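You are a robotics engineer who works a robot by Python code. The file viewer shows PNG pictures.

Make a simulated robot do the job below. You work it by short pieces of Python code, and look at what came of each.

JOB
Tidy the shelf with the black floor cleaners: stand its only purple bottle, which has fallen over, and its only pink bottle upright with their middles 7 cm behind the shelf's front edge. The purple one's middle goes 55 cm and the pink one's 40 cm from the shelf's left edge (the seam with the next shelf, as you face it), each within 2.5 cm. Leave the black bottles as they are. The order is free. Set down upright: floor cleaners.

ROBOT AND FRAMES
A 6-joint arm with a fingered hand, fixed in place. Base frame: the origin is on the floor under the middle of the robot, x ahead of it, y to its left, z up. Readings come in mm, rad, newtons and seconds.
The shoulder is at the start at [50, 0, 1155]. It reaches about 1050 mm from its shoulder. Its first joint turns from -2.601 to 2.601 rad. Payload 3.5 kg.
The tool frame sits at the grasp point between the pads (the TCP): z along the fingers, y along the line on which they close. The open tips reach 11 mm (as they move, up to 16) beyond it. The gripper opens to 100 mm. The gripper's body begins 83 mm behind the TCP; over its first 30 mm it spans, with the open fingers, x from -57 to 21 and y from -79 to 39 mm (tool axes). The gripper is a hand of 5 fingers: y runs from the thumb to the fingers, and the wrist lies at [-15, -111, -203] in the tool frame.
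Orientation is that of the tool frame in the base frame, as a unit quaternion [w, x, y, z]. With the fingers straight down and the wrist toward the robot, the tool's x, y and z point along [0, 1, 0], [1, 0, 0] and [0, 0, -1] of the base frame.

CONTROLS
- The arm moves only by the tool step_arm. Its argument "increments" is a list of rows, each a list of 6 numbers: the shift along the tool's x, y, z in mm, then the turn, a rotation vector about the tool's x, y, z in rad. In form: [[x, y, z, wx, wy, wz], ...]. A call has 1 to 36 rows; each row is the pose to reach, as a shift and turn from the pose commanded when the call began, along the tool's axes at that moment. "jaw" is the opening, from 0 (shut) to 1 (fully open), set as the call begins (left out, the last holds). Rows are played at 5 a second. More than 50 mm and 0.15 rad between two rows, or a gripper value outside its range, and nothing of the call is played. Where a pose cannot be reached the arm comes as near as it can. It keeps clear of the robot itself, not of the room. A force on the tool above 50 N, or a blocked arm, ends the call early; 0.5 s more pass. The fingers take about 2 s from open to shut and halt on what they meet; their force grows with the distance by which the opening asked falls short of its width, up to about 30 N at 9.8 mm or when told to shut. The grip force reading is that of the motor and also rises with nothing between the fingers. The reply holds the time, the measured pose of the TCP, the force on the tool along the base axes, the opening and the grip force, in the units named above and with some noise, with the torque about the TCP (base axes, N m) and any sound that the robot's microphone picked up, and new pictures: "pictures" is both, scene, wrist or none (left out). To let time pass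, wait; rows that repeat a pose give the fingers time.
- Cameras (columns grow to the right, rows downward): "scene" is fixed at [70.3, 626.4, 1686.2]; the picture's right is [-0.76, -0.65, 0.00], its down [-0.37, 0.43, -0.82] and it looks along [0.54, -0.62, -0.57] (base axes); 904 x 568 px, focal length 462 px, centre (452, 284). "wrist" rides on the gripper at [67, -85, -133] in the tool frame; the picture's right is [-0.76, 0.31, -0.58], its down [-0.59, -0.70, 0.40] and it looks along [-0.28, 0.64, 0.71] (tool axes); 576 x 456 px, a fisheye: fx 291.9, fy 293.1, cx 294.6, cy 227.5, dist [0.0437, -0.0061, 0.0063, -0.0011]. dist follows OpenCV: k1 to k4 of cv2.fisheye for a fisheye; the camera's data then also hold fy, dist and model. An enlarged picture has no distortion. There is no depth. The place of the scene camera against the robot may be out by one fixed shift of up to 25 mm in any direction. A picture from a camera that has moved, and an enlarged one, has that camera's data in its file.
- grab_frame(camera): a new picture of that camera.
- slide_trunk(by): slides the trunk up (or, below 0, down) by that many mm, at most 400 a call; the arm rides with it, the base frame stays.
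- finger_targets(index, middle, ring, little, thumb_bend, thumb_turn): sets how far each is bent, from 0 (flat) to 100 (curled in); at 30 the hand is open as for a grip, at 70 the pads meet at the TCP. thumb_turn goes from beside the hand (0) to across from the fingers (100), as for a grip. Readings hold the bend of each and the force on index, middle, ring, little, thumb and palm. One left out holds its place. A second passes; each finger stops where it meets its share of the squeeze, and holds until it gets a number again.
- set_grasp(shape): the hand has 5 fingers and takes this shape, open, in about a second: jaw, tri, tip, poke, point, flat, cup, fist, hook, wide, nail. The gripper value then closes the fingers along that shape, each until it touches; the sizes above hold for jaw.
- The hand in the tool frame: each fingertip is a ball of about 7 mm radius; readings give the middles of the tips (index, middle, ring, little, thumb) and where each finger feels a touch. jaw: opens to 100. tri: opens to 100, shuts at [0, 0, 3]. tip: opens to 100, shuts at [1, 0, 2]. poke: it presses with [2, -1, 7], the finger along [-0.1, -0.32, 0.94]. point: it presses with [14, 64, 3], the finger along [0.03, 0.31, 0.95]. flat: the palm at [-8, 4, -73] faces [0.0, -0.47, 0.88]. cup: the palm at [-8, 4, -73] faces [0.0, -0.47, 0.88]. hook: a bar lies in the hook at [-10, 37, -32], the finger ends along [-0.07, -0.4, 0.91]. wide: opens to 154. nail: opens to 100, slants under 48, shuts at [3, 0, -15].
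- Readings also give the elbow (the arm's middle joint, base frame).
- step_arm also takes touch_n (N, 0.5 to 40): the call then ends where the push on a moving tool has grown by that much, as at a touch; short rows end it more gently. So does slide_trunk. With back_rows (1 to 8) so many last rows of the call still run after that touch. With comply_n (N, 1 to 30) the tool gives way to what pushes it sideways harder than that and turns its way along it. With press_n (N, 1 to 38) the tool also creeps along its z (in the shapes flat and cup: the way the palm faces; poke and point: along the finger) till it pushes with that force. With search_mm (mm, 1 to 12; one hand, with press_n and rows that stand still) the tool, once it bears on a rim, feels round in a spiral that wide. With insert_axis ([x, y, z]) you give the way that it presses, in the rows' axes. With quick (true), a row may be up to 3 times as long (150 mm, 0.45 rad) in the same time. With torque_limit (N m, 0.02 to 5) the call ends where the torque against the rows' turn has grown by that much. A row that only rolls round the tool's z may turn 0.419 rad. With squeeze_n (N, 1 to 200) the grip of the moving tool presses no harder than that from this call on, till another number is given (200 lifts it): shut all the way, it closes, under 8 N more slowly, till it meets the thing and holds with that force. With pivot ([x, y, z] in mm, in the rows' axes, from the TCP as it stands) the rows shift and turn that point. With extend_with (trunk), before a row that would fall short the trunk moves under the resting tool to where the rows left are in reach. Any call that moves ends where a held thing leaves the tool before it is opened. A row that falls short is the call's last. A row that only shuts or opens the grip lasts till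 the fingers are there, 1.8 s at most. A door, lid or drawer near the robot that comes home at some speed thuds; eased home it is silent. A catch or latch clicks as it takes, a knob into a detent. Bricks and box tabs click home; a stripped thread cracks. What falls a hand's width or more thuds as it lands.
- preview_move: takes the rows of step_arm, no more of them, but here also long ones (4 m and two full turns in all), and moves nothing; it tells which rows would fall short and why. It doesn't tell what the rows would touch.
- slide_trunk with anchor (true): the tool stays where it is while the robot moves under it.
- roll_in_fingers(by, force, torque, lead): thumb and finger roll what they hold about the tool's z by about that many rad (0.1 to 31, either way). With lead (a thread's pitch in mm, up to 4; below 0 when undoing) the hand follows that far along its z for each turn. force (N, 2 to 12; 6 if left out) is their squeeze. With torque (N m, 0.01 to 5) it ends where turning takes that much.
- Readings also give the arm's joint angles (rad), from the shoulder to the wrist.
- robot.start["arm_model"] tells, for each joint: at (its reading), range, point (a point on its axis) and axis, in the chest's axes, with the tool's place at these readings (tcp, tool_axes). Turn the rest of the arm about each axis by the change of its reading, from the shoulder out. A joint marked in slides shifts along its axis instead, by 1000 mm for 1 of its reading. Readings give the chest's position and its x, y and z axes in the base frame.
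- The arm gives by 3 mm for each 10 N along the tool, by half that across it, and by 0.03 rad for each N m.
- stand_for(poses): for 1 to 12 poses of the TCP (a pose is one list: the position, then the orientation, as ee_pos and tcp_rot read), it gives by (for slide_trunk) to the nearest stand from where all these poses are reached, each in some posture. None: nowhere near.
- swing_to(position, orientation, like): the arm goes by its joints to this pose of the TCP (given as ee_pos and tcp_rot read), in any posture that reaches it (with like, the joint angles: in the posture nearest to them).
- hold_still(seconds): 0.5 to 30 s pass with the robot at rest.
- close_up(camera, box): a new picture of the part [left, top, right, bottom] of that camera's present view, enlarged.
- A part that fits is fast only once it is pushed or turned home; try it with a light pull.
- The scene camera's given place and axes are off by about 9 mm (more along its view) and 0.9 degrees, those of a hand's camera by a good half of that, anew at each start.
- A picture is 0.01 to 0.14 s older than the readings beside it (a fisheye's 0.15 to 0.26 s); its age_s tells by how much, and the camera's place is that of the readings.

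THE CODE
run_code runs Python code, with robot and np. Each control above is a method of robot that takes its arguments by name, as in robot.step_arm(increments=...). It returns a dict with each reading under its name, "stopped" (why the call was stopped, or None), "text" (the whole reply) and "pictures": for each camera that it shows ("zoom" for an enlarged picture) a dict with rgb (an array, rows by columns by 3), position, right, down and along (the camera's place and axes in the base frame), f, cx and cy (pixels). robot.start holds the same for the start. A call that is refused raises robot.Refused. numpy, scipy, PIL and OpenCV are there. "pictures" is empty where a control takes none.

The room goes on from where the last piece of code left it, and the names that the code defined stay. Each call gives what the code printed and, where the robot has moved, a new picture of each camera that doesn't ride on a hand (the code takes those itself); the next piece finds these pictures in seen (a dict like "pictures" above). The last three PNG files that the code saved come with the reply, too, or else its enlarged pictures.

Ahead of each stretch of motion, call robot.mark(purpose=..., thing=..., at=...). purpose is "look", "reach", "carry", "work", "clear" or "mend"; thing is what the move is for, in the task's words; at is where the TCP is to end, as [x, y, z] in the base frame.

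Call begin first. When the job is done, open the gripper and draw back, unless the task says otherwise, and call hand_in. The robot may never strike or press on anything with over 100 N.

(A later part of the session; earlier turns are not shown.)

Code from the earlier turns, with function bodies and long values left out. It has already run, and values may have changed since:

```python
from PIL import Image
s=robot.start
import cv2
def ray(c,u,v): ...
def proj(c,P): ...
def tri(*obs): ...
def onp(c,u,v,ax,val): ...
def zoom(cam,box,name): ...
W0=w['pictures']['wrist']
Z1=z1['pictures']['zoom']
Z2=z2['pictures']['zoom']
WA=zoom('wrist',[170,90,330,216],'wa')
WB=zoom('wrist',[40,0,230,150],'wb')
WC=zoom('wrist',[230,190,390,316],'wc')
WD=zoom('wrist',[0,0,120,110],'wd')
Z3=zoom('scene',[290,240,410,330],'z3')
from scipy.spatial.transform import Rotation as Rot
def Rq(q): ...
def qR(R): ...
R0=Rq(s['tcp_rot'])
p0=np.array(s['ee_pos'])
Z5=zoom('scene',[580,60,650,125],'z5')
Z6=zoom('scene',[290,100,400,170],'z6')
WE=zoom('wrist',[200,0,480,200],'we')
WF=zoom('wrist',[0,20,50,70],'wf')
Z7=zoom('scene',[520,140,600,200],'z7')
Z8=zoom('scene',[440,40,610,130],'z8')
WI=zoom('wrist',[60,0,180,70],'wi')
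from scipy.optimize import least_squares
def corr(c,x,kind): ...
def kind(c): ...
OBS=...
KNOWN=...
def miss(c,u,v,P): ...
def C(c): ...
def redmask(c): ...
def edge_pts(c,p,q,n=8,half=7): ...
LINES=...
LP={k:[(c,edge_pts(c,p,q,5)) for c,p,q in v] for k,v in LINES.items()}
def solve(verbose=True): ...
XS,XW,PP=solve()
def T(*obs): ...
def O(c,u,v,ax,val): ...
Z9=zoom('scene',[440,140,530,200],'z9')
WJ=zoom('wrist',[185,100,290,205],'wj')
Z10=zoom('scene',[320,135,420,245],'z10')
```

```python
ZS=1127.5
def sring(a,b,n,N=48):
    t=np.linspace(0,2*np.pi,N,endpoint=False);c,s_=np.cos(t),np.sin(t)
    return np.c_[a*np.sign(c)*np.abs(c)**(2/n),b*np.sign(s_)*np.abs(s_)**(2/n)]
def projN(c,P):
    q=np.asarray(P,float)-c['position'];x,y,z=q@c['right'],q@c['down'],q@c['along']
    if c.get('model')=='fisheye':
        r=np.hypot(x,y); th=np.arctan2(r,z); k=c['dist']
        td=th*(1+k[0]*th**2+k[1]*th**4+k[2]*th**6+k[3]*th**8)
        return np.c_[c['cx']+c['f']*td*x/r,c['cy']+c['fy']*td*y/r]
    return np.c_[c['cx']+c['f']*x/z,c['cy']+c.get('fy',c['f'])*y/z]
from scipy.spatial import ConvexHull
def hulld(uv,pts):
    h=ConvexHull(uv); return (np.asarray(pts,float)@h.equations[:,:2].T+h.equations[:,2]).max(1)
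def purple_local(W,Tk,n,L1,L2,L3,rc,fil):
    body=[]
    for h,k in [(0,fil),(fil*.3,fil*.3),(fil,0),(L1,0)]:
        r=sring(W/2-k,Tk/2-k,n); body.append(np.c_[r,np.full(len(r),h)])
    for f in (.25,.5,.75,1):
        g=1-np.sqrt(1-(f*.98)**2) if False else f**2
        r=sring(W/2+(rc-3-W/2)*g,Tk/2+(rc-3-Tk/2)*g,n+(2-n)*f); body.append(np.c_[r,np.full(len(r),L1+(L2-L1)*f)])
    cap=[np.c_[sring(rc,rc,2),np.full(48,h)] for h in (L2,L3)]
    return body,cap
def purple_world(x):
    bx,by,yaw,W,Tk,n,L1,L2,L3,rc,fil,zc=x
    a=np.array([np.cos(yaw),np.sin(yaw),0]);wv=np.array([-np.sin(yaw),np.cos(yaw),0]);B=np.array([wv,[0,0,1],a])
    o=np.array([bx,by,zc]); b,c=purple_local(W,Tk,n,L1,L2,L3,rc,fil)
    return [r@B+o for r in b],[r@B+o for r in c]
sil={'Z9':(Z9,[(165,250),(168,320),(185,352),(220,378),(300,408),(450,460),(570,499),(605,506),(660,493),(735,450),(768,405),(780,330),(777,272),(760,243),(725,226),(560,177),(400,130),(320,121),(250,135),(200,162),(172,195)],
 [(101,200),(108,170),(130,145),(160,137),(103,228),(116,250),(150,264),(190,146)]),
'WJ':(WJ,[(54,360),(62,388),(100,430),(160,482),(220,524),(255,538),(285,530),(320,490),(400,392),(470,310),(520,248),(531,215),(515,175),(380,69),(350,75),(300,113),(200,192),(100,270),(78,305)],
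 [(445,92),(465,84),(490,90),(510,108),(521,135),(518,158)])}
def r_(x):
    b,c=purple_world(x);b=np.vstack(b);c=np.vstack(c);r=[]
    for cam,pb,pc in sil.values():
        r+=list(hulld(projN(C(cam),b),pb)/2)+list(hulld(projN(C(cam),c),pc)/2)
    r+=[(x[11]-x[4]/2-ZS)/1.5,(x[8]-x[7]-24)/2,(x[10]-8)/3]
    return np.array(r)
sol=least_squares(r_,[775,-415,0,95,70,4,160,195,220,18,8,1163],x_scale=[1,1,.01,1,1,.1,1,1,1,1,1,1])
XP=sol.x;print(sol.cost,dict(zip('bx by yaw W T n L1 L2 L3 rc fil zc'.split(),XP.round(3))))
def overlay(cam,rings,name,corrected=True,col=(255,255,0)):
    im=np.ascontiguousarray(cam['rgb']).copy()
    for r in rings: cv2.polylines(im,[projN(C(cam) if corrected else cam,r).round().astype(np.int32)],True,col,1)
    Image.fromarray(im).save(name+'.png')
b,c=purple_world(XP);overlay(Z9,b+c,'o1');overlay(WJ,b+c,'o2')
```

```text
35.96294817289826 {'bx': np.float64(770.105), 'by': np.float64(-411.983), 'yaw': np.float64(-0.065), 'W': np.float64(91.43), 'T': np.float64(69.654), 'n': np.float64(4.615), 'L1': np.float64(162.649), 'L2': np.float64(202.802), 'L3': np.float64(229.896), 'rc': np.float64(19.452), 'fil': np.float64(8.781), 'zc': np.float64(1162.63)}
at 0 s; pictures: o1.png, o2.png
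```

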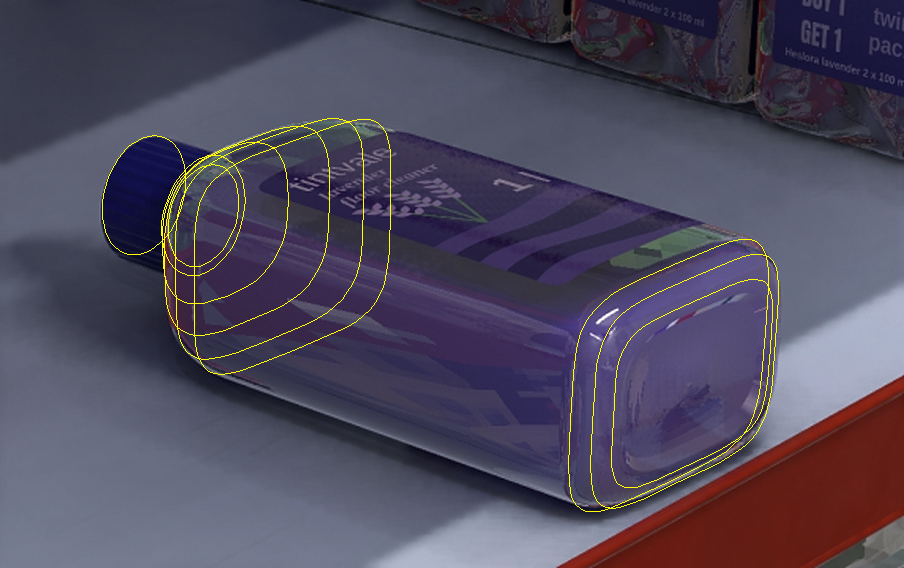

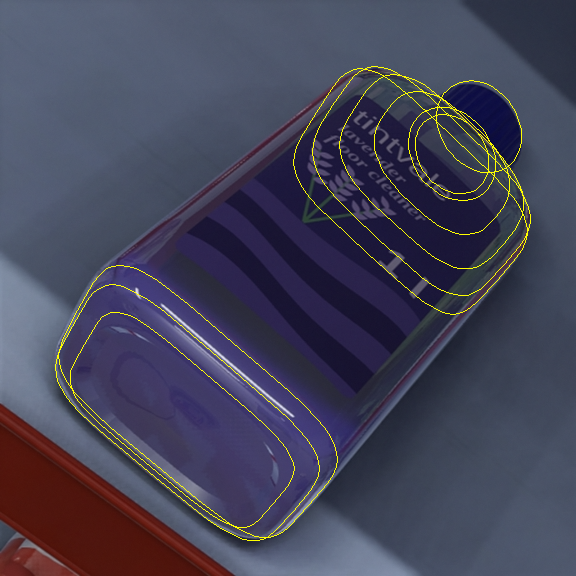

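```python
WK=zoom('wrist',[70,0,140,60],'wk')
Z11=zoom('scene',[325,185,415,245],'z11')
Z12=zoom('scene',[325,138,415,198],'z12')
```

```text
at 0 s; pictures: wk.png, z11.png, z12.png
```

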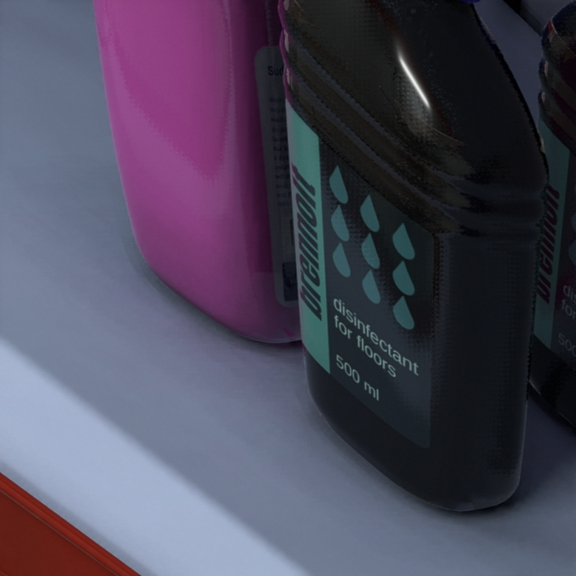

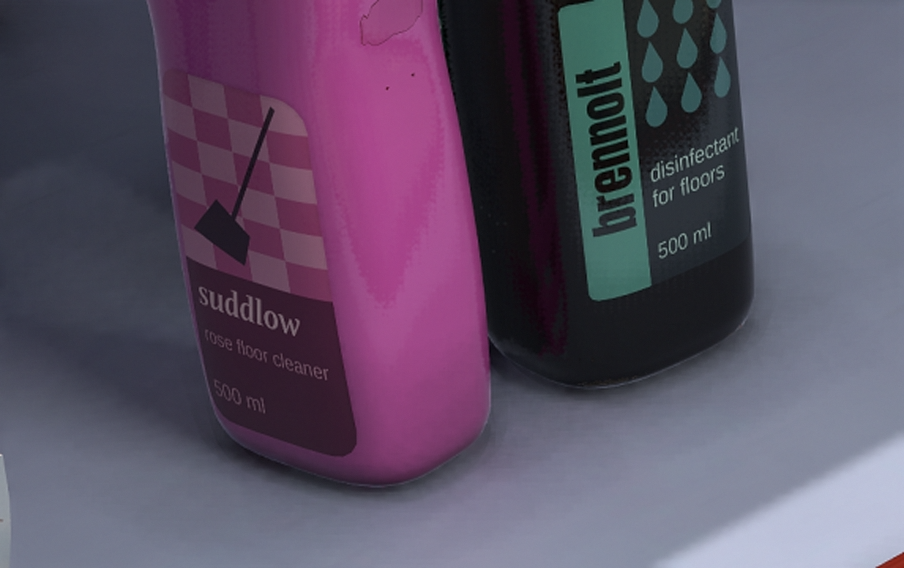

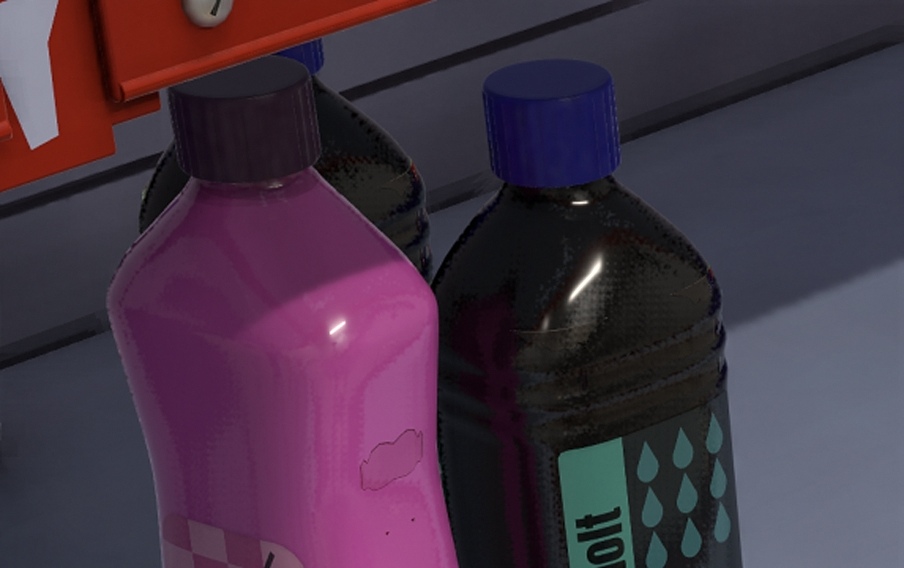

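```python
def upright(cx,cy,yaw,prof):
    c_,s_=np.cos(yaw),np.sin(yaw);M=np.array([[c_,s_],[-s_,c_]])
    return [np.c_[sring(a,b,n)@M+[cx,cy],np.full(48,ZS+h)] for h,a,b,n in prof]
def bot_model(x):
    cx,cy,yaw,W,Tk,n,H,rc,hs=x
    base=upright(cx,cy,yaw,[(0,W/2-6,Tk/2-6,n),(2,W/2-2,Tk/2-2,n),(7,W/2,Tk/2,n),(60,W/2,Tk/2,n)])
    sh=upright(cx,cy,yaw,[(hs-5,W/2,Tk/2,n),(hs,W/2,Tk/2,n),(H-27,rc-1,rc-1,2)])
    cap=upright(cx,cy,yaw,[(H-24,rc,rc,2),(H,rc,rc,2)])
    return base,sh,cap
def fitb(x0,data):
    def r_(x):
        m=[np.vstack(k) for k in bot_model(x)];r=[]
        for i,cam,pts in data:
            cc=C(cam); sc=np.linalg.norm(m[i].mean(0)-cc['position'])/cc['f']
            r+=list(hulld(projN(cc,m[i]),pts)*sc)
        r+=[(x[5]-3.5)/.5]
        return np.array(r)
    sol=least_squares(r_,x0,x_scale=[1,1,.01,1,1,.1,1,1,1]);print(sol.cost,dict(zip('cx cy yaw W T n H rc hs'.split(),sol.x.round(3).tolist())));return sol.x
XK=fitb([920,13,0,75,48,3.5,215,17,160],[(0,Z11,[(195,335),(210,410),(228,440),(280,465),(340,483),(385,487),(430,472),(475,443),(490,415),(489,350)]),
 (0,WK,[(125,200),(140,255),(160,283),(210,315),(250,338),(285,343)]),
 (1,Z12,[(108,300),(120,265),(160,218),(360,215),(415,268),(437,305)]),(1,WF,[(404,250),(412,232),(430,215),(515,275),(533,315)]),
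 (2,Z12,[(168,95),(172,140),(180,168),(240,183),(300,173),(318,120),(310,70),(270,56)]),(2,WF,[(430,155),(434,195),(455,220),(490,240),(498,215)])])
XB=fitb([908,-68,1.57,75,48,3.5,195,17,135],[(0,Z11,[(495,348),(540,378),(590,388),(640,380),(710,350),(745,325),(753,295),(749,220)]),
 (0,WK,[(305,385),(325,425),(370,462),(420,497),(465,512),(505,500),(520,480),(526,410)]),
 (1,Z12,[(437,280),(460,235),(670,222),(705,262),(721,300)]),(1,WI,[(400,125),(420,175),(255,65)]),
 (2,Z12,[(483,90),(490,160),(510,183),(560,188),(610,175),(619,140),(612,78),(550,60)]),(2,WB,[(290,20),(292,55),(320,82),(343,85),(347,48),(320,20)])])
rings=sum(bot_model(XK),[])+sum(bot_model(XB),[])
overlay(Z10,rings,'o1');overlay(WD,rings,'o2')
print('black2 base',O(WB,415,297,2,ZS),O(WB,372,262,2,ZS),'black3',O(WB,510,265,2,ZS),O(Z1,255,312,2,ZS), 'cap2',O(Z12,305,55,2,1305),O(WB,425,85,2,1305))
```

```text
47.3445481494409 {'cx': 919.882, 'cy': 14.872, 'yaw': 0.094, 'W': 69.797, 'T': 51.227, 'n': 4.697, 'H': 216.253, 'rc': 16.399, 'hs': 162.229}
24.53141654417453 {'cx': 907.15, 'cy': -67.617, 'yaw': 1.584, 'W': 66.677, 'T': 54.842, 'n': 4.256, 'H': 194.838, 'rc': 15.438, 'hs': 140.08}
black2 base [1010.3 -100.1 1127.5] [1006.3  -49.7 1127.5] black3 [1224.3  -95.  1127.5] [1218.7  -40.5 1127.5] cap2 [1008.6  -71.5 1305. ] [1012.9  -76.7 1305. ]
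at 0 s; pictures: o1.png, o2.png
```

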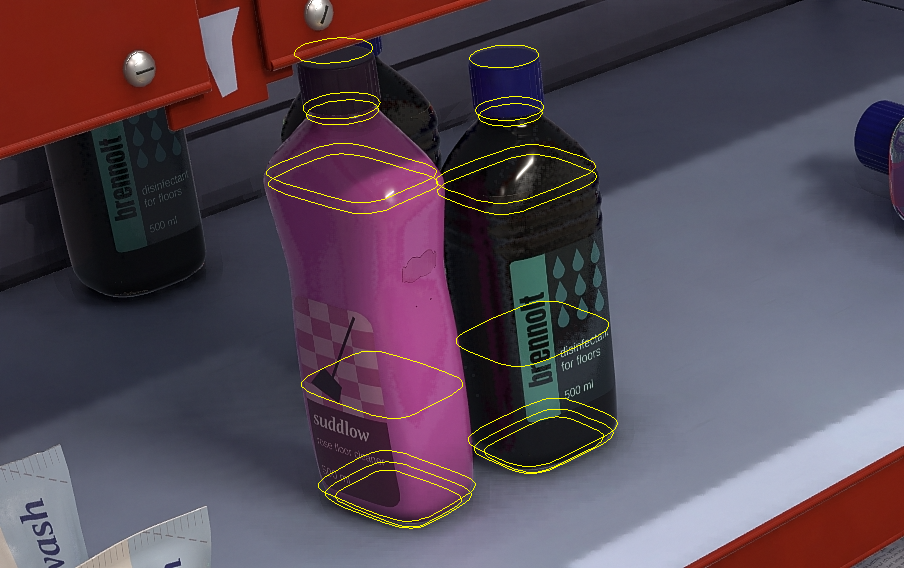

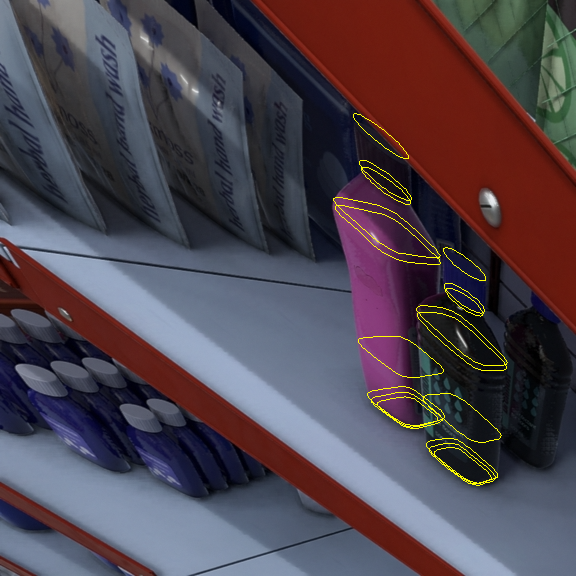

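```python
AM=s['arm_model'];q0=np.array(AM['at']);RNG=np.array(AM['range'])
CH_R=np.array(s['chest axes']).T
def fk(q,trunk=1154.4,full=False):
    Rm=np.eye(3);t=np.zeros(3);pts=[];axs=[]
    for i in range(7):
        p=np.array(AM['point'][i]);a=np.array(AM['axis'][i]);d=q[i]-q0[i]
        pts.append(Rm@p+t);axs.append(Rm@a)
        if np.linalg.norm(a)<.1: continue
        a=a/np.linalg.norm(a)
        if AM['slides'][i]: t=t+Rm@a*d*1000
        else:
            Ri=Rot.from_rotvec(a*d).as_matrix(); t=t+Rm@(p-Ri@p); Rm=Rm@Ri
    o=np.array([-1.3,-.8,trunk])
    P=CH_R@(Rm@np.array(AM['tcp'])+t)+o;Rt=CH_R@Rm@np.array(AM['tool_axes']).T
    if full: return P,Rt,[CH_R@p+o for p in pts],[CH_R@a for a in axs]
    return P,Rt
P,Rt,pts,axs=fk(q0,full=True);print(P,Rt.round(3));print(np.round(pts,1));print('in tool',[(Rt.T@(p-P)).round(1) for p in pts[-2:]],(Rt.T@axs[-1]).round(3))
ZA=zoom('scene',[600,0,790,130],'za')
im=np.ascontiguousarray(ZA['rgb']).copy();c=C(ZA)
for p in pts[3:]+[P]:
    u=proj(c,p);cv2.circle(im,tuple(u.round().astype(int)),4,(255,255,0),-1)
u=proj(c,pts[5]);dd=(pts[5]-c['position'])@c['along']
for r in (40,60): cv2.circle(im,tuple(u.round().astype(int)),int(r*c['f']/dd),(255,255,0),1)
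u=proj(c,W0['position']);cv2.circle(im,tuple(u.round().astype(int)),int(20*c['f']/dd),(0,255,255),1)
Image.fromarray(im).save('za.png');print('px/mm',c['f']/dd)
```

```text
[ 551.1691  -498.02631 1386.2043 ] [[ 0.  1. -0.]
 [ 1. -0. -0.]
 [-0. -0. -1.]]
[[ 4.9800e+01 -2.0000e-01  1.0248e+03]
 [ 4.9800e+01 -3.0000e-01  1.1548e+03]
 [ 2.3060e+02 -2.3770e+02  1.3560e+03]
 [ 3.8980e+02 -4.4700e+02  1.5333e+03]
 [ 3.8980e+02 -4.4700e+02  1.5333e+03]
 [ 4.4000e+02 -5.1290e+02  1.5891e+03]
 [ 4.7910e+02 -5.1300e+02  1.5372e+03]]
in tool [array([ -15. , -111.2, -202.9]), array([ -15. ,  -72.1, -151. ])] [0.    0.602 0.799]
px/mm 2.151276516763406
at 0 s; pictures: za.png
```

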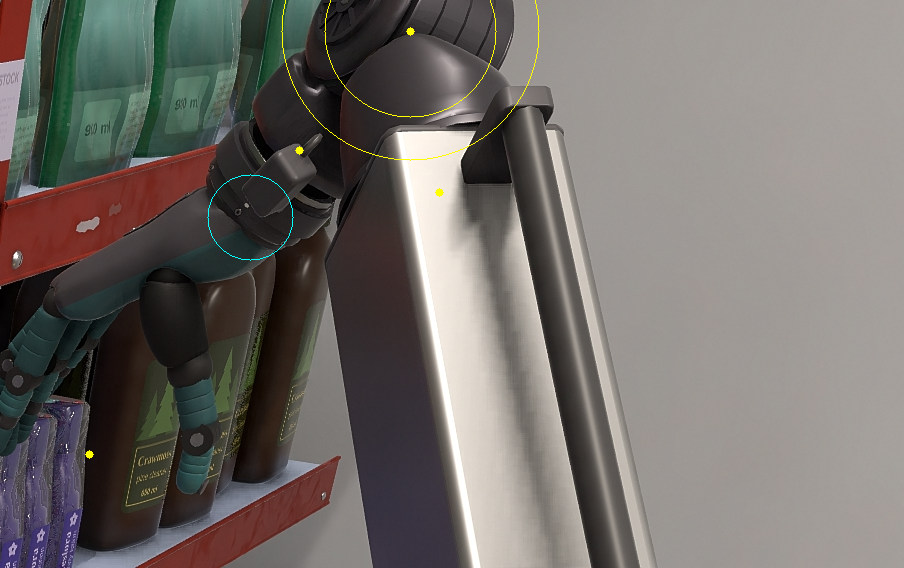

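```python
def intool(c,u,v,xt):
    P=O(c,u,v,1,p0[1]+xt); return (R0.T@(P-p0)).round(0)
for nm,c,u,v,xt in [('mcp',Z5,348,72,10),('knuck top',Z5,355,35,10),('palm',Z5,420,115,12),('disc',Z5,283,238,15),('dip',Z5,256,312,6),('tip',Z5,233,364,6),('thumb base',Z5,585,30,10),('th2',Z5,625,215,3),('th disc',Z5,637,355,10),('little mid',Z5,425,160,-43),
  ('back',ZA,130,235,0),('flange top',ZA,220,150,-15),('flange bot',ZA,290,245,-15),('cam',ZA,258,200,67),('cam back',ZA,300,165,75),('cable',ZA,318,138,80)]:
    print(nm,intool(c,u,v,xt))
FREE=[0,1,3,4,5,6]
def ik(P,R,qi,trunk=1154.4,lim=False):
    q=np.array(qi,float)
    for it in range(80):
        p,r,pts,axs=fk(q,trunk,True)
        e=np.r_[(P-p)/300,Rot.from_matrix(R@r.T).as_rotvec()]
        if np.linalg.norm(e)<1e-5: break
        J=np.array([np.r_[axs[i]*1000/300,0,0,0] if i==3 else np.r_[np.cross(axs[i],p-pts[i])/300,axs[i]] for i in FREE]).T
        dq=np.linalg.solve(J.T@J+1e-5*np.eye(6),J.T@e); m=np.abs(dq).max()
        q[FREE]+=dq*min(1,.3/m)
    return q
def Ry(a): return Rot.from_euler('y',a,degrees=True).as_matrix()
def Rz(a): return Rot.from_euler('z',a,degrees=True).as_matrix()
def Rx(a): return Rot.from_euler('x',a,degrees=True).as_matrix()
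RD=np.array([[1,0,0],[0,-1,0],[0,0,-1.]]).T   # fingers down, fingers on the right
def Rt_(theta,yaw): return Rz(yaw)@Ry(-theta)@RD
def interp(Pa,Ra,Pb,Rb,n):
    rv=Rot.from_matrix(Rb@Ra.T).as_rotvec()
    return [(Pa+(Pb-Pa)*k,Rot.from_rotvec(rv*k).as_matrix()@Ra) for k in np.linspace(0,1,n+1)[1:]]
yawp=np.degrees(XP[2]);ax=Rz(yawp)@[1,0,0];B0=np.array([XP[0],XP[1],XP[11]])
for th,h in [(20,110),(25,115),(25,120),(30,120),(30,128),(35,140)]:
  for tr in (1154.4,1214):
    Pg=B0+ax*h+[0,0,9];Rg=Rt_(th,yawp);q=q0
    for P,R in interp(p0,R0,Pg,Rg,10): q=ik(P,R,q,tr)
    qg=q.copy();wg=fk(q,tr,True)[2][5]
    Pf=np.array([820-9,-358,ZS+h]);Rf=Rt_(th+90,0);m=9
    for P,R in interp(Pg,Rg,Pf,Rf,20): q=ik(P,R,q,tr);m=min(m,abs(q[5]))
    print(th,h,tr,qg.round(2),round(qg[3],3),wg.round(0),'->',q.round(2),round(m,2))
```

```text
mcp [ 10.  33. -77.]
knuck top [ 10.  33. -86.]
palm [ 12.  10. -70.]
disc [ 15.  42. -36.]
dip [  6.  51. -14.]
tip [ 6. 55.  1.]
thumb base [ 10. -29. -94.]
th2 [  3. -46. -51.]
th disc [ 10. -59. -19.]
little mid [-43.  31. -48.]
back [   0.    0. -110.]
flange top [ -15.  -32. -149.]
flange bot [ -15.  -77. -110.]
cam [  67.  -86. -141.]
cam back [  75. -105. -157.]
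cable [  80. -112. -169.]
20 110 1154.4 [ 0.38  1.81  0.    0.36 -0.53 -1.32  1.37] 0.357 [ 804. -303. 1357.] -> [ 0.4   1.57  0.    0.15 -2.39 -0.39  4.14] 0.24
20 110 1214 [ 0.38  1.74  0.    0.34 -0.54 -1.25  1.41] 0.345 [ 804. -303. 1357.] -> [ 0.4   1.47  0.    0.15 -2.52 -0.46  4.28] 0.24
25 115 1154.4 [ 0.39  1.81  0.    0.35 -0.51 -1.24  1.42] 0.345 [ 793. -302. 1349.] -> [ 0.4   1.55  0.    0.15 -2.49 -0.46  4.28] 0.24
25 115 1214 [ 0.39  1.74  0.    0.33 -0.53 -1.18  1.46] 0.333 [ 793. -302. 1349.] -> [ 0.4   1.46  0.    0.16 -2.58 -0.54  4.39] 0.24
25 120 1154.4 [ 0.38  1.81  0.    0.35 -0.51 -1.24  1.43] 0.35 [ 798. -302. 1349.] -> [ 0.4   1.56  0.    0.15 -2.48 -0.46  4.27] 0.25
25 120 1214 [ 0.38  1.74  0.    0.34 -0.53 -1.18  1.46] 0.338 [ 798. -302. 1349.] -> [ 0.4   1.47  0.    0.16 -2.58 -0.53  4.38] 0.25
30 120 1154.4 [ 0.39  1.8   0.    0.33 -0.5  -1.16  1.47] 0.334 [ 783. -301. 1340.] -> [ 0.39  1.54  0.    0.16 -2.55 -0.54  4.39] 0.25
30 120 1214 [ 0.39  1.73  0.    0.32 -0.52 -1.1   1.51] 0.322 [ 783. -301. 1340.] -> [ 0.39  1.44  0.    0.17 -2.62 -0.62  4.48] 0.25
30 128 1154.4 [ 0.39  1.8   0.    0.34 -0.51 -1.16  1.48] 0.341 [ 791. -302. 1340.] -> [ 0.39  1.55  0.    0.16 -2.53 -0.53  4.38] 0.25
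30 128 1214 [ 0.39  1.73  0.    0.33 -0.52 -1.1   1.52] 0.33 [ 791. -302. 1340.] -> [ 0.39  1.46  0.    0.17 -2.61 -0.61  4.47] 0.25
35 140 1154.4 [ 0.39  1.79  0.    0.34 -0.5  -1.08  1.53] 0.337 [ 788. -302. 1329.] -> [ 0.39  1.55  0.    0.17 -2.57 -0.61  4.45] 0.25
35 140 1214 [ 0.39  1.71  0.    0.33 -0.52 -1.02  1.57] 0.326 [ 788. -302. 1329.] -> [ 0.39  1.46  0.    0.18 -2.63 -0.68  4.53] 0.25
at 0 s; pictures: none, as the robot has not moved
```

```python
from scipy.interpolate import PchipInterpolator, CubicSpline
def hand_spheres(openy=0):
    S=[]
    def seg(a,b,ra,rb,nm,n=4):
        for k in np.linspace(0,1,n): S.append((np.array(a)*(1-k)+np.array(b)*k,ra*(1-k)+rb*k,nm))
    S.append((np.array([-15,-111,-203.]),54,'wrist'))
    seg([-15,-100,-188],[-15,-62,-138],36,36,'flange')
    for x in(-44,-18,8): seg([x,25,-80],[x*.7-5,-45,-125],14,19,'palm',7)
    seg([67,-86,-141],[78,-110,-165],20,14,'cam',3)
    seg([5,-35,-95],[3,-48-openy*.5,-51],18,12,'thumb');seg([3,-48-openy*.5,-51],[0,-58-openy,3],11,8,'thumb')
    for x,dz in((6,0),(-11,4),(-28,0),(-43,-21)):
        seg([x,31,-77+dz*.5],[x,42+openy*.6,-36+dz*.7],10,10,'finger');seg([x,42+openy*.6,-36+dz*.7],[x,56+openy,dz-max(openy,0)*.3],9,7,'finger')
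    return S
BOX={'board':([750,-1500,1090],[1290,1200,ZS]),'lip':([746,-1500,1092],[753,1200,1142.5]),'upper':([722,-1500,1414],[1290,1200,1800]),
 'lotion':([765,-1200,ZS],[1290,-705,1290]),'pouch':([760,205,ZS],[1290,900,1330]),'lower':([746,-1500,0],[1290,1200,900])}
def boxd(p,b):
    lo,hi=map(np.array,b);d=np.maximum(lo-p,p-hi);return np.linalg.norm(np.maximum(d,0))+min(d.max(),0)
def clear(P,R,q=None,trunk=1214,openy=0,extra=None):
    out={}
    S=[(P+R@c,r,n) for c,r,n in hand_spheres(openy)]
    if q is not None:
        _,_,pts,axs=fk(q,trunk,True);wc=pts[5];a=axs[3];up=np.cross(axs[1],a);up*=np.sign(up[2])
        for d in(40,70): S.append((wc-a*d,46,'forearm'))
        for d in(150,220,300): S.append((wc-a*d,62,'forearm'));S.append((wc-a*(d-25)+up*75,18,'rod'))
    for p,r,n in S:
        for k,b in BOX.items():
            d=boxd(p,b)-r
            if d<out.get(k,(1e9,))[0]: out[k]=(round(d),n)
        for k,f in (extra or {}).items():
            d=f(p)-r
            if d<out.get(k,(1e9,))[0]: out[k]=(round(d),n)
    return out
def solid(o,B,prof):
    # distance to a bottle given by rings (h,a,b,n); B rows: width axis, thickness axis, long axis
    prof=np.array(prof,float);hs=np.arange(0,prof[-1,0]+.1,3);pts=[]
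    for h in hs:
        a,b,n=[np.interp(h,prof[:,0],prof[:,i]) for i in(1,2,3)];r=sring(a,b,n,120)
        t=np.r_[0,np.cumsum(np.linalg.norm(np.diff(np.r_[r,r[:1]],axis=0),axis=1))];u=np.linspace(0,t[-1],90)
        r=np.c_[np.interp(u,t,np.r_[r[:,0],r[0,0]]),np.interp(u,t,np.r_[r[:,1],r[0,1]])];pts.append(np.c_[r,np.full(len(r),h)])
    from scipy.spatial import cKDTree
    tr=cKDTree(np.vstack(pts))
    def f(p):
        l=B@(p-o);d=tr.query(l)[0]
        if 0<l[2]<prof[-1,0]:
            a,b,n=[np.interp(l[2],prof[:,0],prof[:,i]) for i in(1,2,3)]
            if abs(l[0]/a)**n+abs(l[1]/b)**n<1: d=-d
        return d
    return f
PURP=[(0,39,28,4.6),(8,45.7,35,4.6),(163,45.7,35,4.6),(183,38,30,3.3),(202,17,17,2),(203,19.5,19.5,2),(230,19.5,19.5,2)]
fpur=solid(B0,np.array([Rz(yawp)@[0,1,0],[0,0,1],ax]),PURP)
def spline(way,n,ease=True):
    # way: list of (t,P,R); smooth path through them
    t=np.array([w_[0] for w_ in way],float);Rr=way[-1][2]
    X=np.array([np.r_[w_[1],Rot.from_matrix(w_[2]@Rr.T).as_rotvec()] for w_ in way])
    f=PchipInterpolator(t,X) if len(way)>2 else (lambda u: X[0]+(X[1]-X[0])*(u-t[0])/(t[1]-t[0]))
    k=np.linspace(0,1,n+1)[1:]
    if ease: k=.35*k+.65*(3*k**2-2*k**3)
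    return [(f(u)[:3],Rot.from_rotvec(f(u)[3:]).as_matrix()@Rr) for u in t[0]+(t[-1]-t[0])*k]
def check(path,q,trunk=1214,openy=0,extra=None,every=1,lim=60):
    for i,(P,R) in enumerate(path):
        q=ik(P,R,q,trunk)
        if i%every==0 or i==len(path)-1:
            c=clear(P,R,q,trunk,openy,extra);print(i,P.round(0),q[FREE].round(3),{k:v for k,v in c.items() if v[0]<lim})
    return q
TH,HG=26,118
Pg=B0+ax*HG+[0,0,11];Rg=Rt_(TH,-1)
Ppre=np.array([715,-409,1222.]);Rpre=Rt_(42,-2)
qs=ik(p0,R0,q0,1214)
path1=spline([(0,p0,R0),(.55,np.array([610,-440,1270.]),Rz(-55)@Ry(-22)@R0),(1,Ppre,Rpre)],18)
q1=check(path1,qs,openy=20,extra={'purple':fpur},every=2)
path2=spline([(0,Ppre,Rpre),(.65,B0+ax*85+[0,0,34],Rt_(37,-2)),(1,Pg,Rg)],12)
q2=check(path2,q1,openy=20,extra={'purple':fpur})
print(clear(Pg,Rg,q2,openy=-3,extra={'purple':fpur}))
print(robot.stand_for(poses=[list(Pg)+qR(Rg)]))
```

```text
0 [ 551. -495. 1379.] [ 0.916  2.094  0.251  0.486 -1.611 -0.721] {}
2 [ 556. -485. 1358.] [ 0.888  2.081  0.209  0.413 -1.465 -0.583] {}
4 [ 567. -472. 1331.] [ 0.83   2.055  0.159  0.269 -1.275 -0.368] {}
6 [ 582. -458. 1303.] [ 0.738  2.01   0.118  0.032 -1.092 -0.068] {}
8 [ 603. -444. 1277.] [ 0.63   1.951  0.096 -0.275 -0.98   0.295] {}
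10 [ 626. -432. 1257.] [ 0.544  1.894  0.097 -0.523 -0.964  0.651] {}
12 [ 656. -422. 1241.] [ 0.509  1.86   0.112 -0.563 -0.988  0.971] {}
14 [ 685. -415. 1230.] [ 0.504  1.837  0.125 -0.488 -0.985  1.221] {'upper': (53, 'cam')}
16 [ 708. -410. 1224.] [ 0.508  1.82   0.134 -0.398 -0.958  1.382] {'upper': (45, 'cam')}
17 [ 715. -409. 1222.] [ 0.51   1.814  0.137 -0.366 -0.945  1.428] {'upper': (43, 'cam')}
0 [ 727. -410. 1221.] [ 0.502  1.808  0.147 -0.376 -0.943  1.44 ] {'upper': (33, 'cam')}
1 [ 745. -411. 1219.] [ 0.489  1.8    0.163 -0.389 -0.942  1.457] {'upper': (18, 'cam'), 'purple': (48, 'thumb')}
2 [ 767. -412. 1217.] [ 0.475  1.79   0.183 -0.405 -0.943  1.474] {'lip': (54, 'finger'), 'upper': (8, 'cam'), 'purple': (37, 'thumb')}
3 [ 790. -413. 1213.] [ 0.46   1.78   0.204 -0.422 -0.948  1.49 ] {'lip': (51, 'finger'), 'upper': (11, 'cam'), 'purple': (30, 'finger')}
4 [ 812. -415. 1209.] [ 0.446  1.771  0.226 -0.438 -0.958  1.501] {'lip': (53, 'finger'), 'upper': (15, 'cam'), 'purple': (21, 'finger')}
5 [ 833. -416. 1204.] [ 0.433  1.762  0.247 -0.451 -0.971  1.508] {'board': (57, 'finger'), 'lip': (55, 'finger'), 'upper': (12, 'wrist'), 'purple': (17, 'finger')}
6 [ 850. -417. 1199.] [ 0.423  1.754  0.265 -0.463 -0.987  1.51 ] {'board': (52, 'finger'), 'upper': (10, 'wrist'), 'purple': (14, 'finger')}
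7 [ 863. -418. 1193.] [ 0.415  1.748  0.281 -0.472 -1.008  1.504] {'board': (47, 'finger'), 'upper': (11, 'wrist'), 'purple': (11, 'finger')}
8 [ 873. -419. 1187.] [ 0.407  1.744  0.298 -0.479 -1.044  1.483] {'board': (42, 'finger'), 'upper': (11, 'wrist'), 'purple': (8, 'finger')}
9 [ 881. -419. 1181.] [ 0.401  1.742  0.312 -0.486 -1.083  1.457] {'board': (38, 'finger'), 'upper': (11, 'wrist'), 'purple': (6, 'finger')}
10 [ 885. -419. 1177.] [ 0.396  1.74   0.323 -0.491 -1.116  1.434] {'board': (35, 'finger'), 'upper': (10, 'wrist'), 'purple': (5, 'finger')}
11 [ 888. -420. 1174.] [ 0.393  1.738  0.33  -0.495 -1.138  1.419] {'board': (32, 'finger'), 'upper': (10, 'wrist'), 'purple': (4, 'finger')}
{'board': (27, 'finger'), 'lip': (83, 'finger'), 'upper': (10, 'wrist'), 'lotion': (225, 'finger'), 'pouch': (400, 'forearm'), 'lower': (254, 'finger'), 'purple': (-7, 'finger')}
{'stopped': None, 'text': 'by: None', 'by': None, 'pictures': {}}
at 0 s; pictures: scene
```

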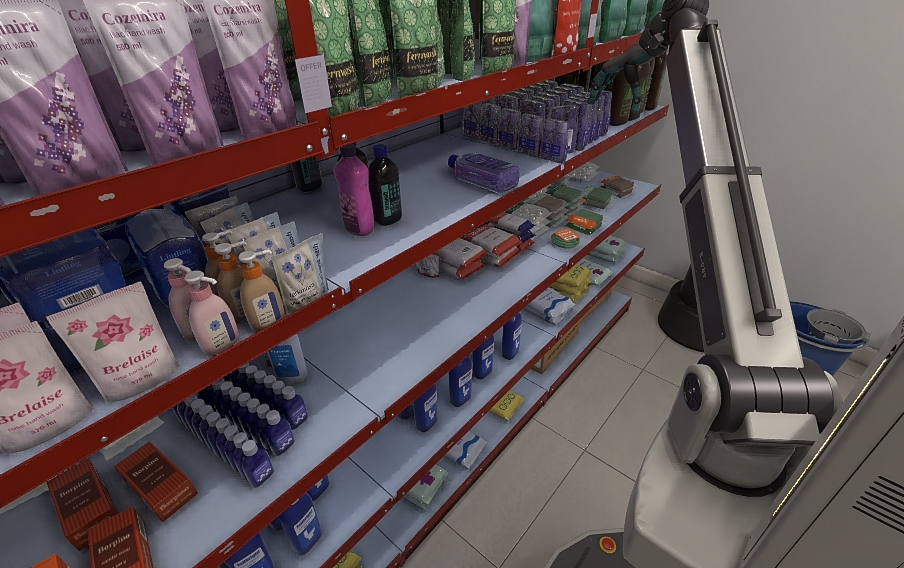

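```python
def rows_of(path,P0,R0_):
    return [list(map(float,np.r_[R0_.T@(P-P0),Rot.from_matrix(R0_.T@R).as_rotvec()])) for P,R in path]
for th,h,yw,roll in [(26,118,-1,0),(26,112,-1,0),(28,115,-1,0),(28,110,-1,0),(30,115,-1,0),(26,115,-1,-5),(26,115,-1,-8),(26,105,-1,0),(22,105,-1,-5),(30,105,-1,0),(30,95,-1,0)]:
    P=B0+ax*h+[0,0,11];R=Rx(roll)@Rt_(th,yw);q=ik(P,R,q2,1214)
    print(th,h,yw,roll,round(q[3],3),fk(q,1214,True)[2][5].round(0),robot.stand_for(poses=[list(map(float,P))+list(map(float,qR(R)))])['text'])
print(robot.preview_move(increments=rows_of(path1+path2,p0,R0))['text'])
```

```text
26 118 -1 0 0.33 [ 787. -307. 1349.] by: None
26 112 -1 0 0.324 [ 781. -306. 1349.] by: None
28 115 -1 0 0.321 [ 778. -306. 1346.] by: None
28 110 -1 0 0.316 [ 773. -306. 1346.] by: None
30 115 -1 0 0.315 [ 772. -306. 1342.] by: None
26 115 -1 -5 0.32 [ 784. -292. 1339.] by: None
26 115 -1 -8 0.316 [ 784. -283. 1332.] by: None
26 105 -1 0 0.318 [ 774. -306. 1349.] by: None
22 105 -1 -5 0.323 [ 787. -291. 1346.] by: None
30 105 -1 0 0.306 [ 762. -306. 1342.] by: None
30 95 -1 0 0.296 [ 752. -305. 1342.] by: None
would fall short: row 30 (row 30: joint 3 at its end (1 is at the shoulder); short by 4.0 mm and 0.017 rad; the last pose is in reach with the trunk moved by 50.0 mm; with extend_with the robot looks for a place from which the rows are in reach)
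fingertips at the last pose, as now bent (base frame): [[893.0, -475.0, 1177.0], [880.0, -477.0, 1166.0], [863.0, -476.0, 1162.0], [840.0, -472.0, 1174.0], [891.0, -362.0, 1171.0]]
at 0 s; pictures: scene
```

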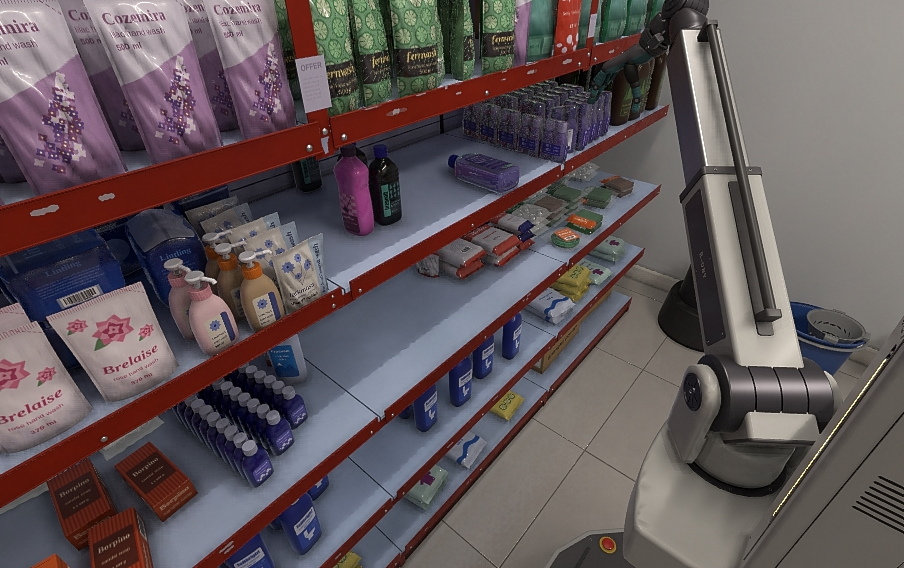

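```python
CMD=[p0.copy(),R0.copy()];LAST={}
def show(r):
    LAST.update(r)
    print({k:r[k] for k in('stopped','clock','ee_pos','contact_force','torque','finger_gap','finger_force','bend','finger forces','joint angles','trunk travel left (down, up)','chest position') if k in r})
    P=np.array(r['ee_pos']);R=Rq(r['tcp_rot']);print('  err vs cmd',(P-CMD[0]).round(1),np.degrees(Rot.from_matrix(R@CMD[1].T).as_rotvec()).round(2))
def go(path,**kw):
    rows=rows_of(path,*CMD)
    r=robot.step_arm(increments=rows,**kw)
    if r['stopped'] is None: CMD[:]=[path[-1][0].copy(),path[-1][1].copy()]
    else:
        print(r['text']);CMD[:]=[np.array(r['ee_pos']),Rq(r['tcp_rot'])]
    show(r);return r
def steps(path):
    a=[tuple(CMD)]+list(path)
    return max(np.linalg.norm(a[i+1][0]-a[i][0]) for i in range(len(path))),max(Rot.from_matrix(a[i+1][1]@a[i][1].T).magnitude() for i in range(len(path)))
Ppre=np.array([700,-408,1208.]);Rpre=Rt_(40,-2)
path1=spline([(0,p0,R0),(.55,np.array([605,-440,1262.]),Rz(-53)@Ry(-22)@R0),(1,Ppre,Rpre)],18)
print(steps(path1))
assert steps(path1)[1]<.15
robot.mark(purpose='reach',thing='purple bottle',at=Pg.round(0).tolist())
show(robot.slide_trunk(by=55,anchor=True))
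show(robot.set_grasp(shape='wide'))
r=go(path1,jaw=0.88,pictures='wrist');print(r['fingertips'])
W1=robot.grab_frame(camera='wrist')['pictures']['wrist'];Image.fromarray(W1['rgb']).save('w1.png')
```

```text
(np.float64(18.392860417180646), 0.14592095633118138)
{'stopped': None, 'clock': 1.6, 'ee_pos': [550.5, -498.2, 1385.5], 'contact_force': [0.3, -1.2, 0.1], 'torque': [0.03, -0.03, -0.02], 'finger_gap': 100.1, 'finger_force': 0.0, 'bend': [30.0, 30.0, 30.0, 30.0, 30.0, 98.0], 'finger forces': [0.0, 0.0, 0.1, 0.0, 0.0, 0.0], 'joint angles': [0.92, 2.105, 0.0, 0.269, 0.503, -1.663, -0.759], 'trunk travel left (down, up)': [-705.0, 5.0], 'chest position': [-1.3, -0.1, 1208.0]}
  err vs cmd [ 0.2 -0.4  0. ] [-0.08 -0.08 -0.  ]
{'stopped': None, 'clock': 2.5, 'ee_pos': [550.5, -498.2, 1385.7], 'contact_force': [0.2, -0.3, -0.1], 'torque': [0.01, 0.02, 0.02], 'finger_gap': 152.8, 'finger_force': 0.0, 'bend': [10.0, 14.0, 13.0, 0.0, 0.0, 100.0], 'finger forces': [0.0, 0.0, 0.0, 0.0, 0.0, 0.1], 'joint angles': [0.92, 2.105, 0.0, 0.269, 0.503, -1.663, -0.759], 'trunk travel left (down, up)': [-705.0, 5.0], 'chest position': [-1.3, -0.1, 1207.9]}
  err vs cmd [ 0.2 -0.4  0.2] [-0.08 -0.08 -0.  ]
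{'stopped': None, 'clock': 6.5, 'ee_pos': [698.8, -408.6, 1208.9], 'contact_force': [0.1, -0.9, 0.1], 'torque': [0.01, 0.03, 0.02], 'finger_gap': 135.4, 'finger_force': 0.2, 'bend': [19.0, 19.0, 17.0, 8.0, 0.0, 100.0], 'finger forces': [0.0, 0.0, 0.0, 0.0, 0.0, 0.1], 'joint angles': [0.515, 1.815, 0.0, 0.129, -0.372, -0.977, 1.405], 'trunk travel left (down, up)': [-705.0, 5.0], 'chest position': [-0.9, 0.4, 1207.9]}
  err vs cmd [-1.2 -0.6  0.9] [-0.04  0.38 -0.21]
[[5.9, 72.9, -11.6], [-10.9, 74.8, -7.5], [-27.6, 75.9, -11.7], [-45.2, 68.8, -33.3], [0.0, -76.4, -7.8]]
at 6 s; pictures: scene, w1.png
```

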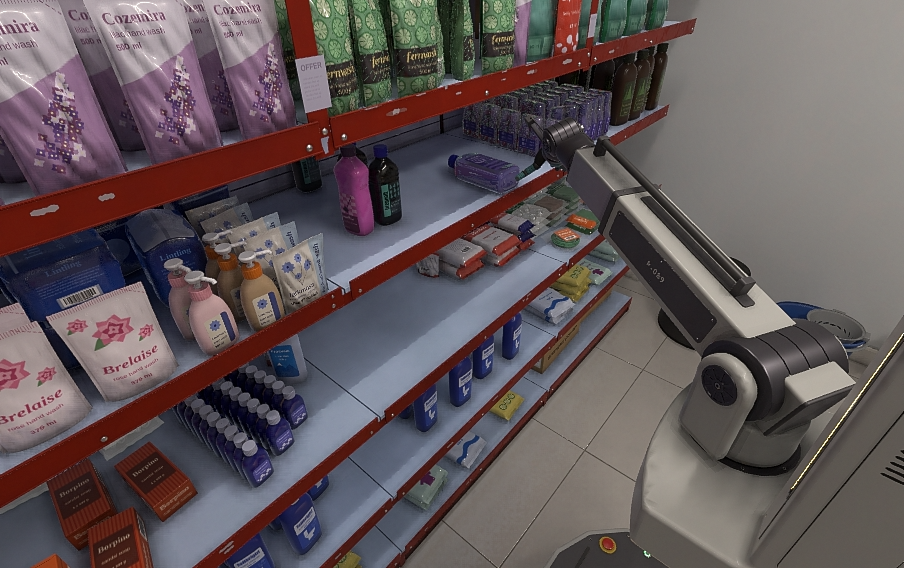

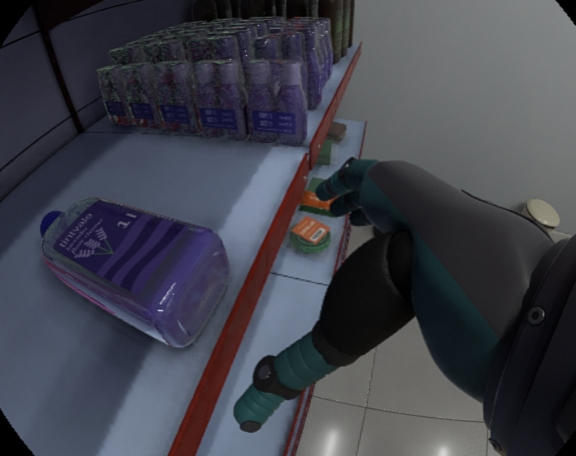

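```python
W1a=zoom('wrist',[30,170,250,370],'w1a')
W1b=zoom('wrist',[250,110,370,230],'w1b')
ZB=zoom('scene',[490,95,630,205],'zb')
b,c=purple_world(XP)
lipline=np.c_[np.full(30,748.9),np.linspace(-660,-250,30),np.full(30,1142.5)]
overlay(W1a,b+c+[np.r_[lipline,lipline[::-1]]],'w1a')
print('D',proj(C(W1b),PP['D']),'C',proj(C(W1b),PP['C']))
q=np.array(LAST['joint angles']);P,Rt,pts,axs=fk(q,1207.9,True);print(P,LAST['ee_pos'],np.degrees(Rot.from_matrix(Rt@Rq(LAST['tcp_rot']).T).as_rotvec()))
im=np.ascontiguousarray(ZB['rgb']).copy();cc=C(ZB)
for cs,rr,nm in hand_spheres(18):
    if nm in('wrist','cam'):
        p=np.array(LAST['ee_pos'])+Rq(LAST['tcp_rot'])@cs;u=proj(cc,p);cv2.circle(im,tuple(u.round().astype(int)),int(rr*cc['f']/((p-cc['position'])@cc['along'])),(255,255,0),1)
Image.fromarray(im).save('zb.png')
```

```text
D [281.7107119  210.17580732] C [276.73159137 328.83979645]
[ 700.71706772 -408.10236379 1209.09386623] [698.8, -408.6, 1208.9] [-0.02692433 -0.03104956  0.02514806]
at 6 s; pictures: w1b.png, w1a.png, zb.png
```

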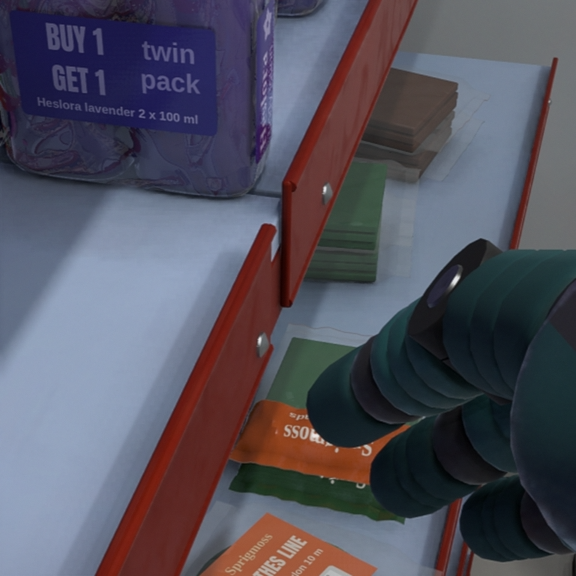

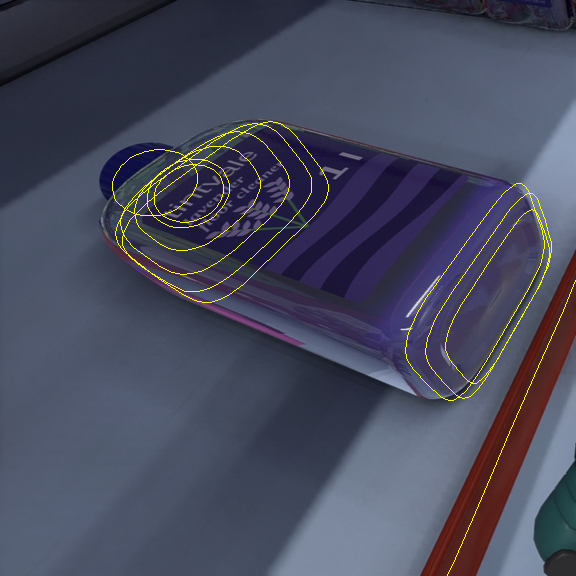

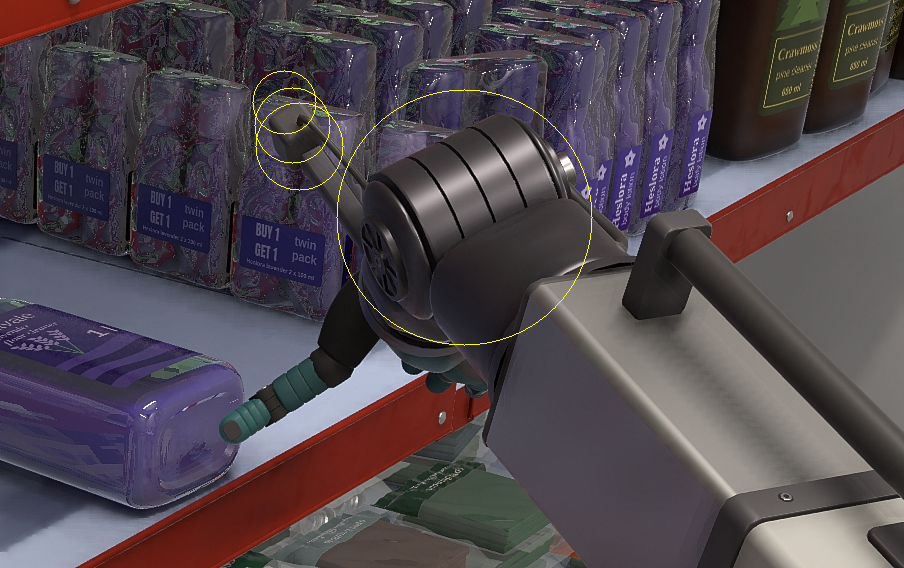

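```python
OBS['C'].append((W1b,263,345));OBS['D'].append((W1b,268,228))
OBS['D2']=[(W1b,289,184),(Z7,502,210)];OBS['C2']=[(W1b,327,194),(Z7,572,259)]
OBS['stem']=[(W1a,306,227),(Z9,487,221),(WJ,305,221)]
OBS['one']=[(W1a,334,172),(Z9,512,185),(WJ,390,263)]
P1=np.array(LAST['ee_pos']);R1=Rq(LAST['tcp_rot'])
KNOWN.append((P1+R1@np.array(LAST['fingertips'][4]),[(ZB,236,428,1.5)]))
LP['top']+= [(W1a,edge_pts(W1a,(423,568),(572,258),5)),(W1b,edge_pts(W1b,(99,568),(255,238),5))]
XS,XW,PP=solve()
for z in (1122,1125,1128,1131):
    print(z,'seam scene',O(Z3,420,308,2,z),O(Z3,312,247,2,z),'wrist',O(WF,30,302,2,z),O(WF,420,353,2,z),'right',O(Z7,480,224,2,z),O(W1b,262,193,2,z))
```

```text
cost 49.852570628078006 194 scene [ -4.7  -0.5 -11. ] [ 1.03 -0.66  0.74] wrist [ 3.7  0.9 -4. ] [ 0.8  -0.14 -0.01]
yaw 0.38284909464839184 top [ 752.33135755 1140.10001234] ubot [ 512.66979892 1504.08599592]
[('rs', np.float64(2.0)), ('rw', np.float64(2.8)), ('top', np.float64(-3.5)), ('top', np.float64(2.7))]
A [ 745.7  167.3 1109.6] [2.5 2.6 1.8]
B [ 748.5 -212.2 1108.9] [1.3 1.3 1.7]
C [ 751.4 -644.1 1108.3] [0.8 1.5 1.8]
D [ 753.  -658.7 1141.3] [0.9 1.6 1.7]
E [ 746.3  187.4 1142.1] [2.6 2.7 1.7]
F [ 724.  -228.4 1437.3] [1.5 1.4 1.2]
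FL [ 721.4  164.7 1436.5] [2.6 2.9 1.6]
FR [ 726.8 -646.  1435.9] [1.6 3.8 1.8]
G [ 725.7 -574.2 1453.4] [1.9 1.4 1.2]
H [ 725.2 -401.5 1453.9] [1.6 0.8 1.2]
I1 [ 746.3 -561.2 1491.6] [2.5 1.6 1.3]
I2 [ 739.4 -576.1 1479.7] [2.5 1.8 1.3]
I3 [ 735.9 -591.  1503.2] [2.7 2.  1.3]
K [ 908.3  -62.5 1326.1] [2.3 1.9 1.7]
BR [1293.4 -697.2 1128.3] [4.6 3.3 3.4]
D2 [ 751.1 -679.6 1143. ] [1.6 4.8 3. ]
C2 [ 749.2 -730.5 1110.7] [1.6 4.9 3.1]
stem [ 844.1 -400.8 1201. ] [1.6 1.  1.7]
one [ 855.1 -430.2 1201.5] [1.6 1.  1.7]
1122 seam scene [ 759.4  193.8 1122. ] [ 816.8  195.1 1122. ] wrist [ 767.7  214.6 1122. ] [1042.3  219.3 1122. ] right [ 777.4 -716.  1122. ] [ 767.  -707.1 1122. ]
1125 seam scene [ 755.6  196.2 1125. ] [ 812.7  197.5 1125. ] wrist [ 765.5  209.7 1125. ] [1038.   214.4 1125. ] right [ 773.6 -708.7 1125. ] [ 765.7 -702.2 1125. ]
1128 seam scene [ 751.8  198.5 1128. ] [ 808.6  199.8 1128. ] wrist [ 763.2  204.9 1128. ] [1033.6  209.6 1128. ] right [ 769.7 -701.4 1128. ] [ 764.4 -697.2 1128. ]
1131 seam scene [ 748.1  200.9 1131. ] [ 804.6  202.1 1131. ] wrist [ 760.9  200.  1131. ] [1029.3  204.7 1131. ] right [ 765.9 -694.2 1131. ] [ 763.1 -692.2 1131. ]
at 6 s; pictures: none, as the robot has not moved
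```

```python
ZS=1129.
sil['W1a']=(W1a,[(101,215),(108,243),(135,267),(200,305),(300,348),(400,389),(435,398),(465,392),(505,345),(540,285),(549,250),(540,205),(520,186),(400,153),(280,121),(240,121),(195,138),(150,168),(115,195)],
  [(99,175),(108,155),(130,144),(155,143),(103,192)])
sol=least_squares(r_,XP,x_scale=[1,1,.01,1,1,.1,1,1,1,1,1,1])
XP=sol.x;print(sol.cost,dict(zip('bx by yaw W T n L1 L2 L3 rc fil zc'.split(),XP.round(3).tolist())))
b,c=purple_world(XP);overlay(W1a,b+c,'o1');overlay(Z9,b+c,'o2');overlay(WJ,b+c,'o3')
```

```text
104.4482035343831 {'bx': 771.109, 'by': -409.587, 'yaw': -0.063, 'W': 90.521, 'T': 69.972, 'n': 5.057, 'L1': 166.111, 'L2': 206.603, 'L3': 233.92, 'rc': 20.101, 'fil': 9.905, 'zc': 1164.212}
at 6 s; pictures: o1.png, o2.png, o3.png
```

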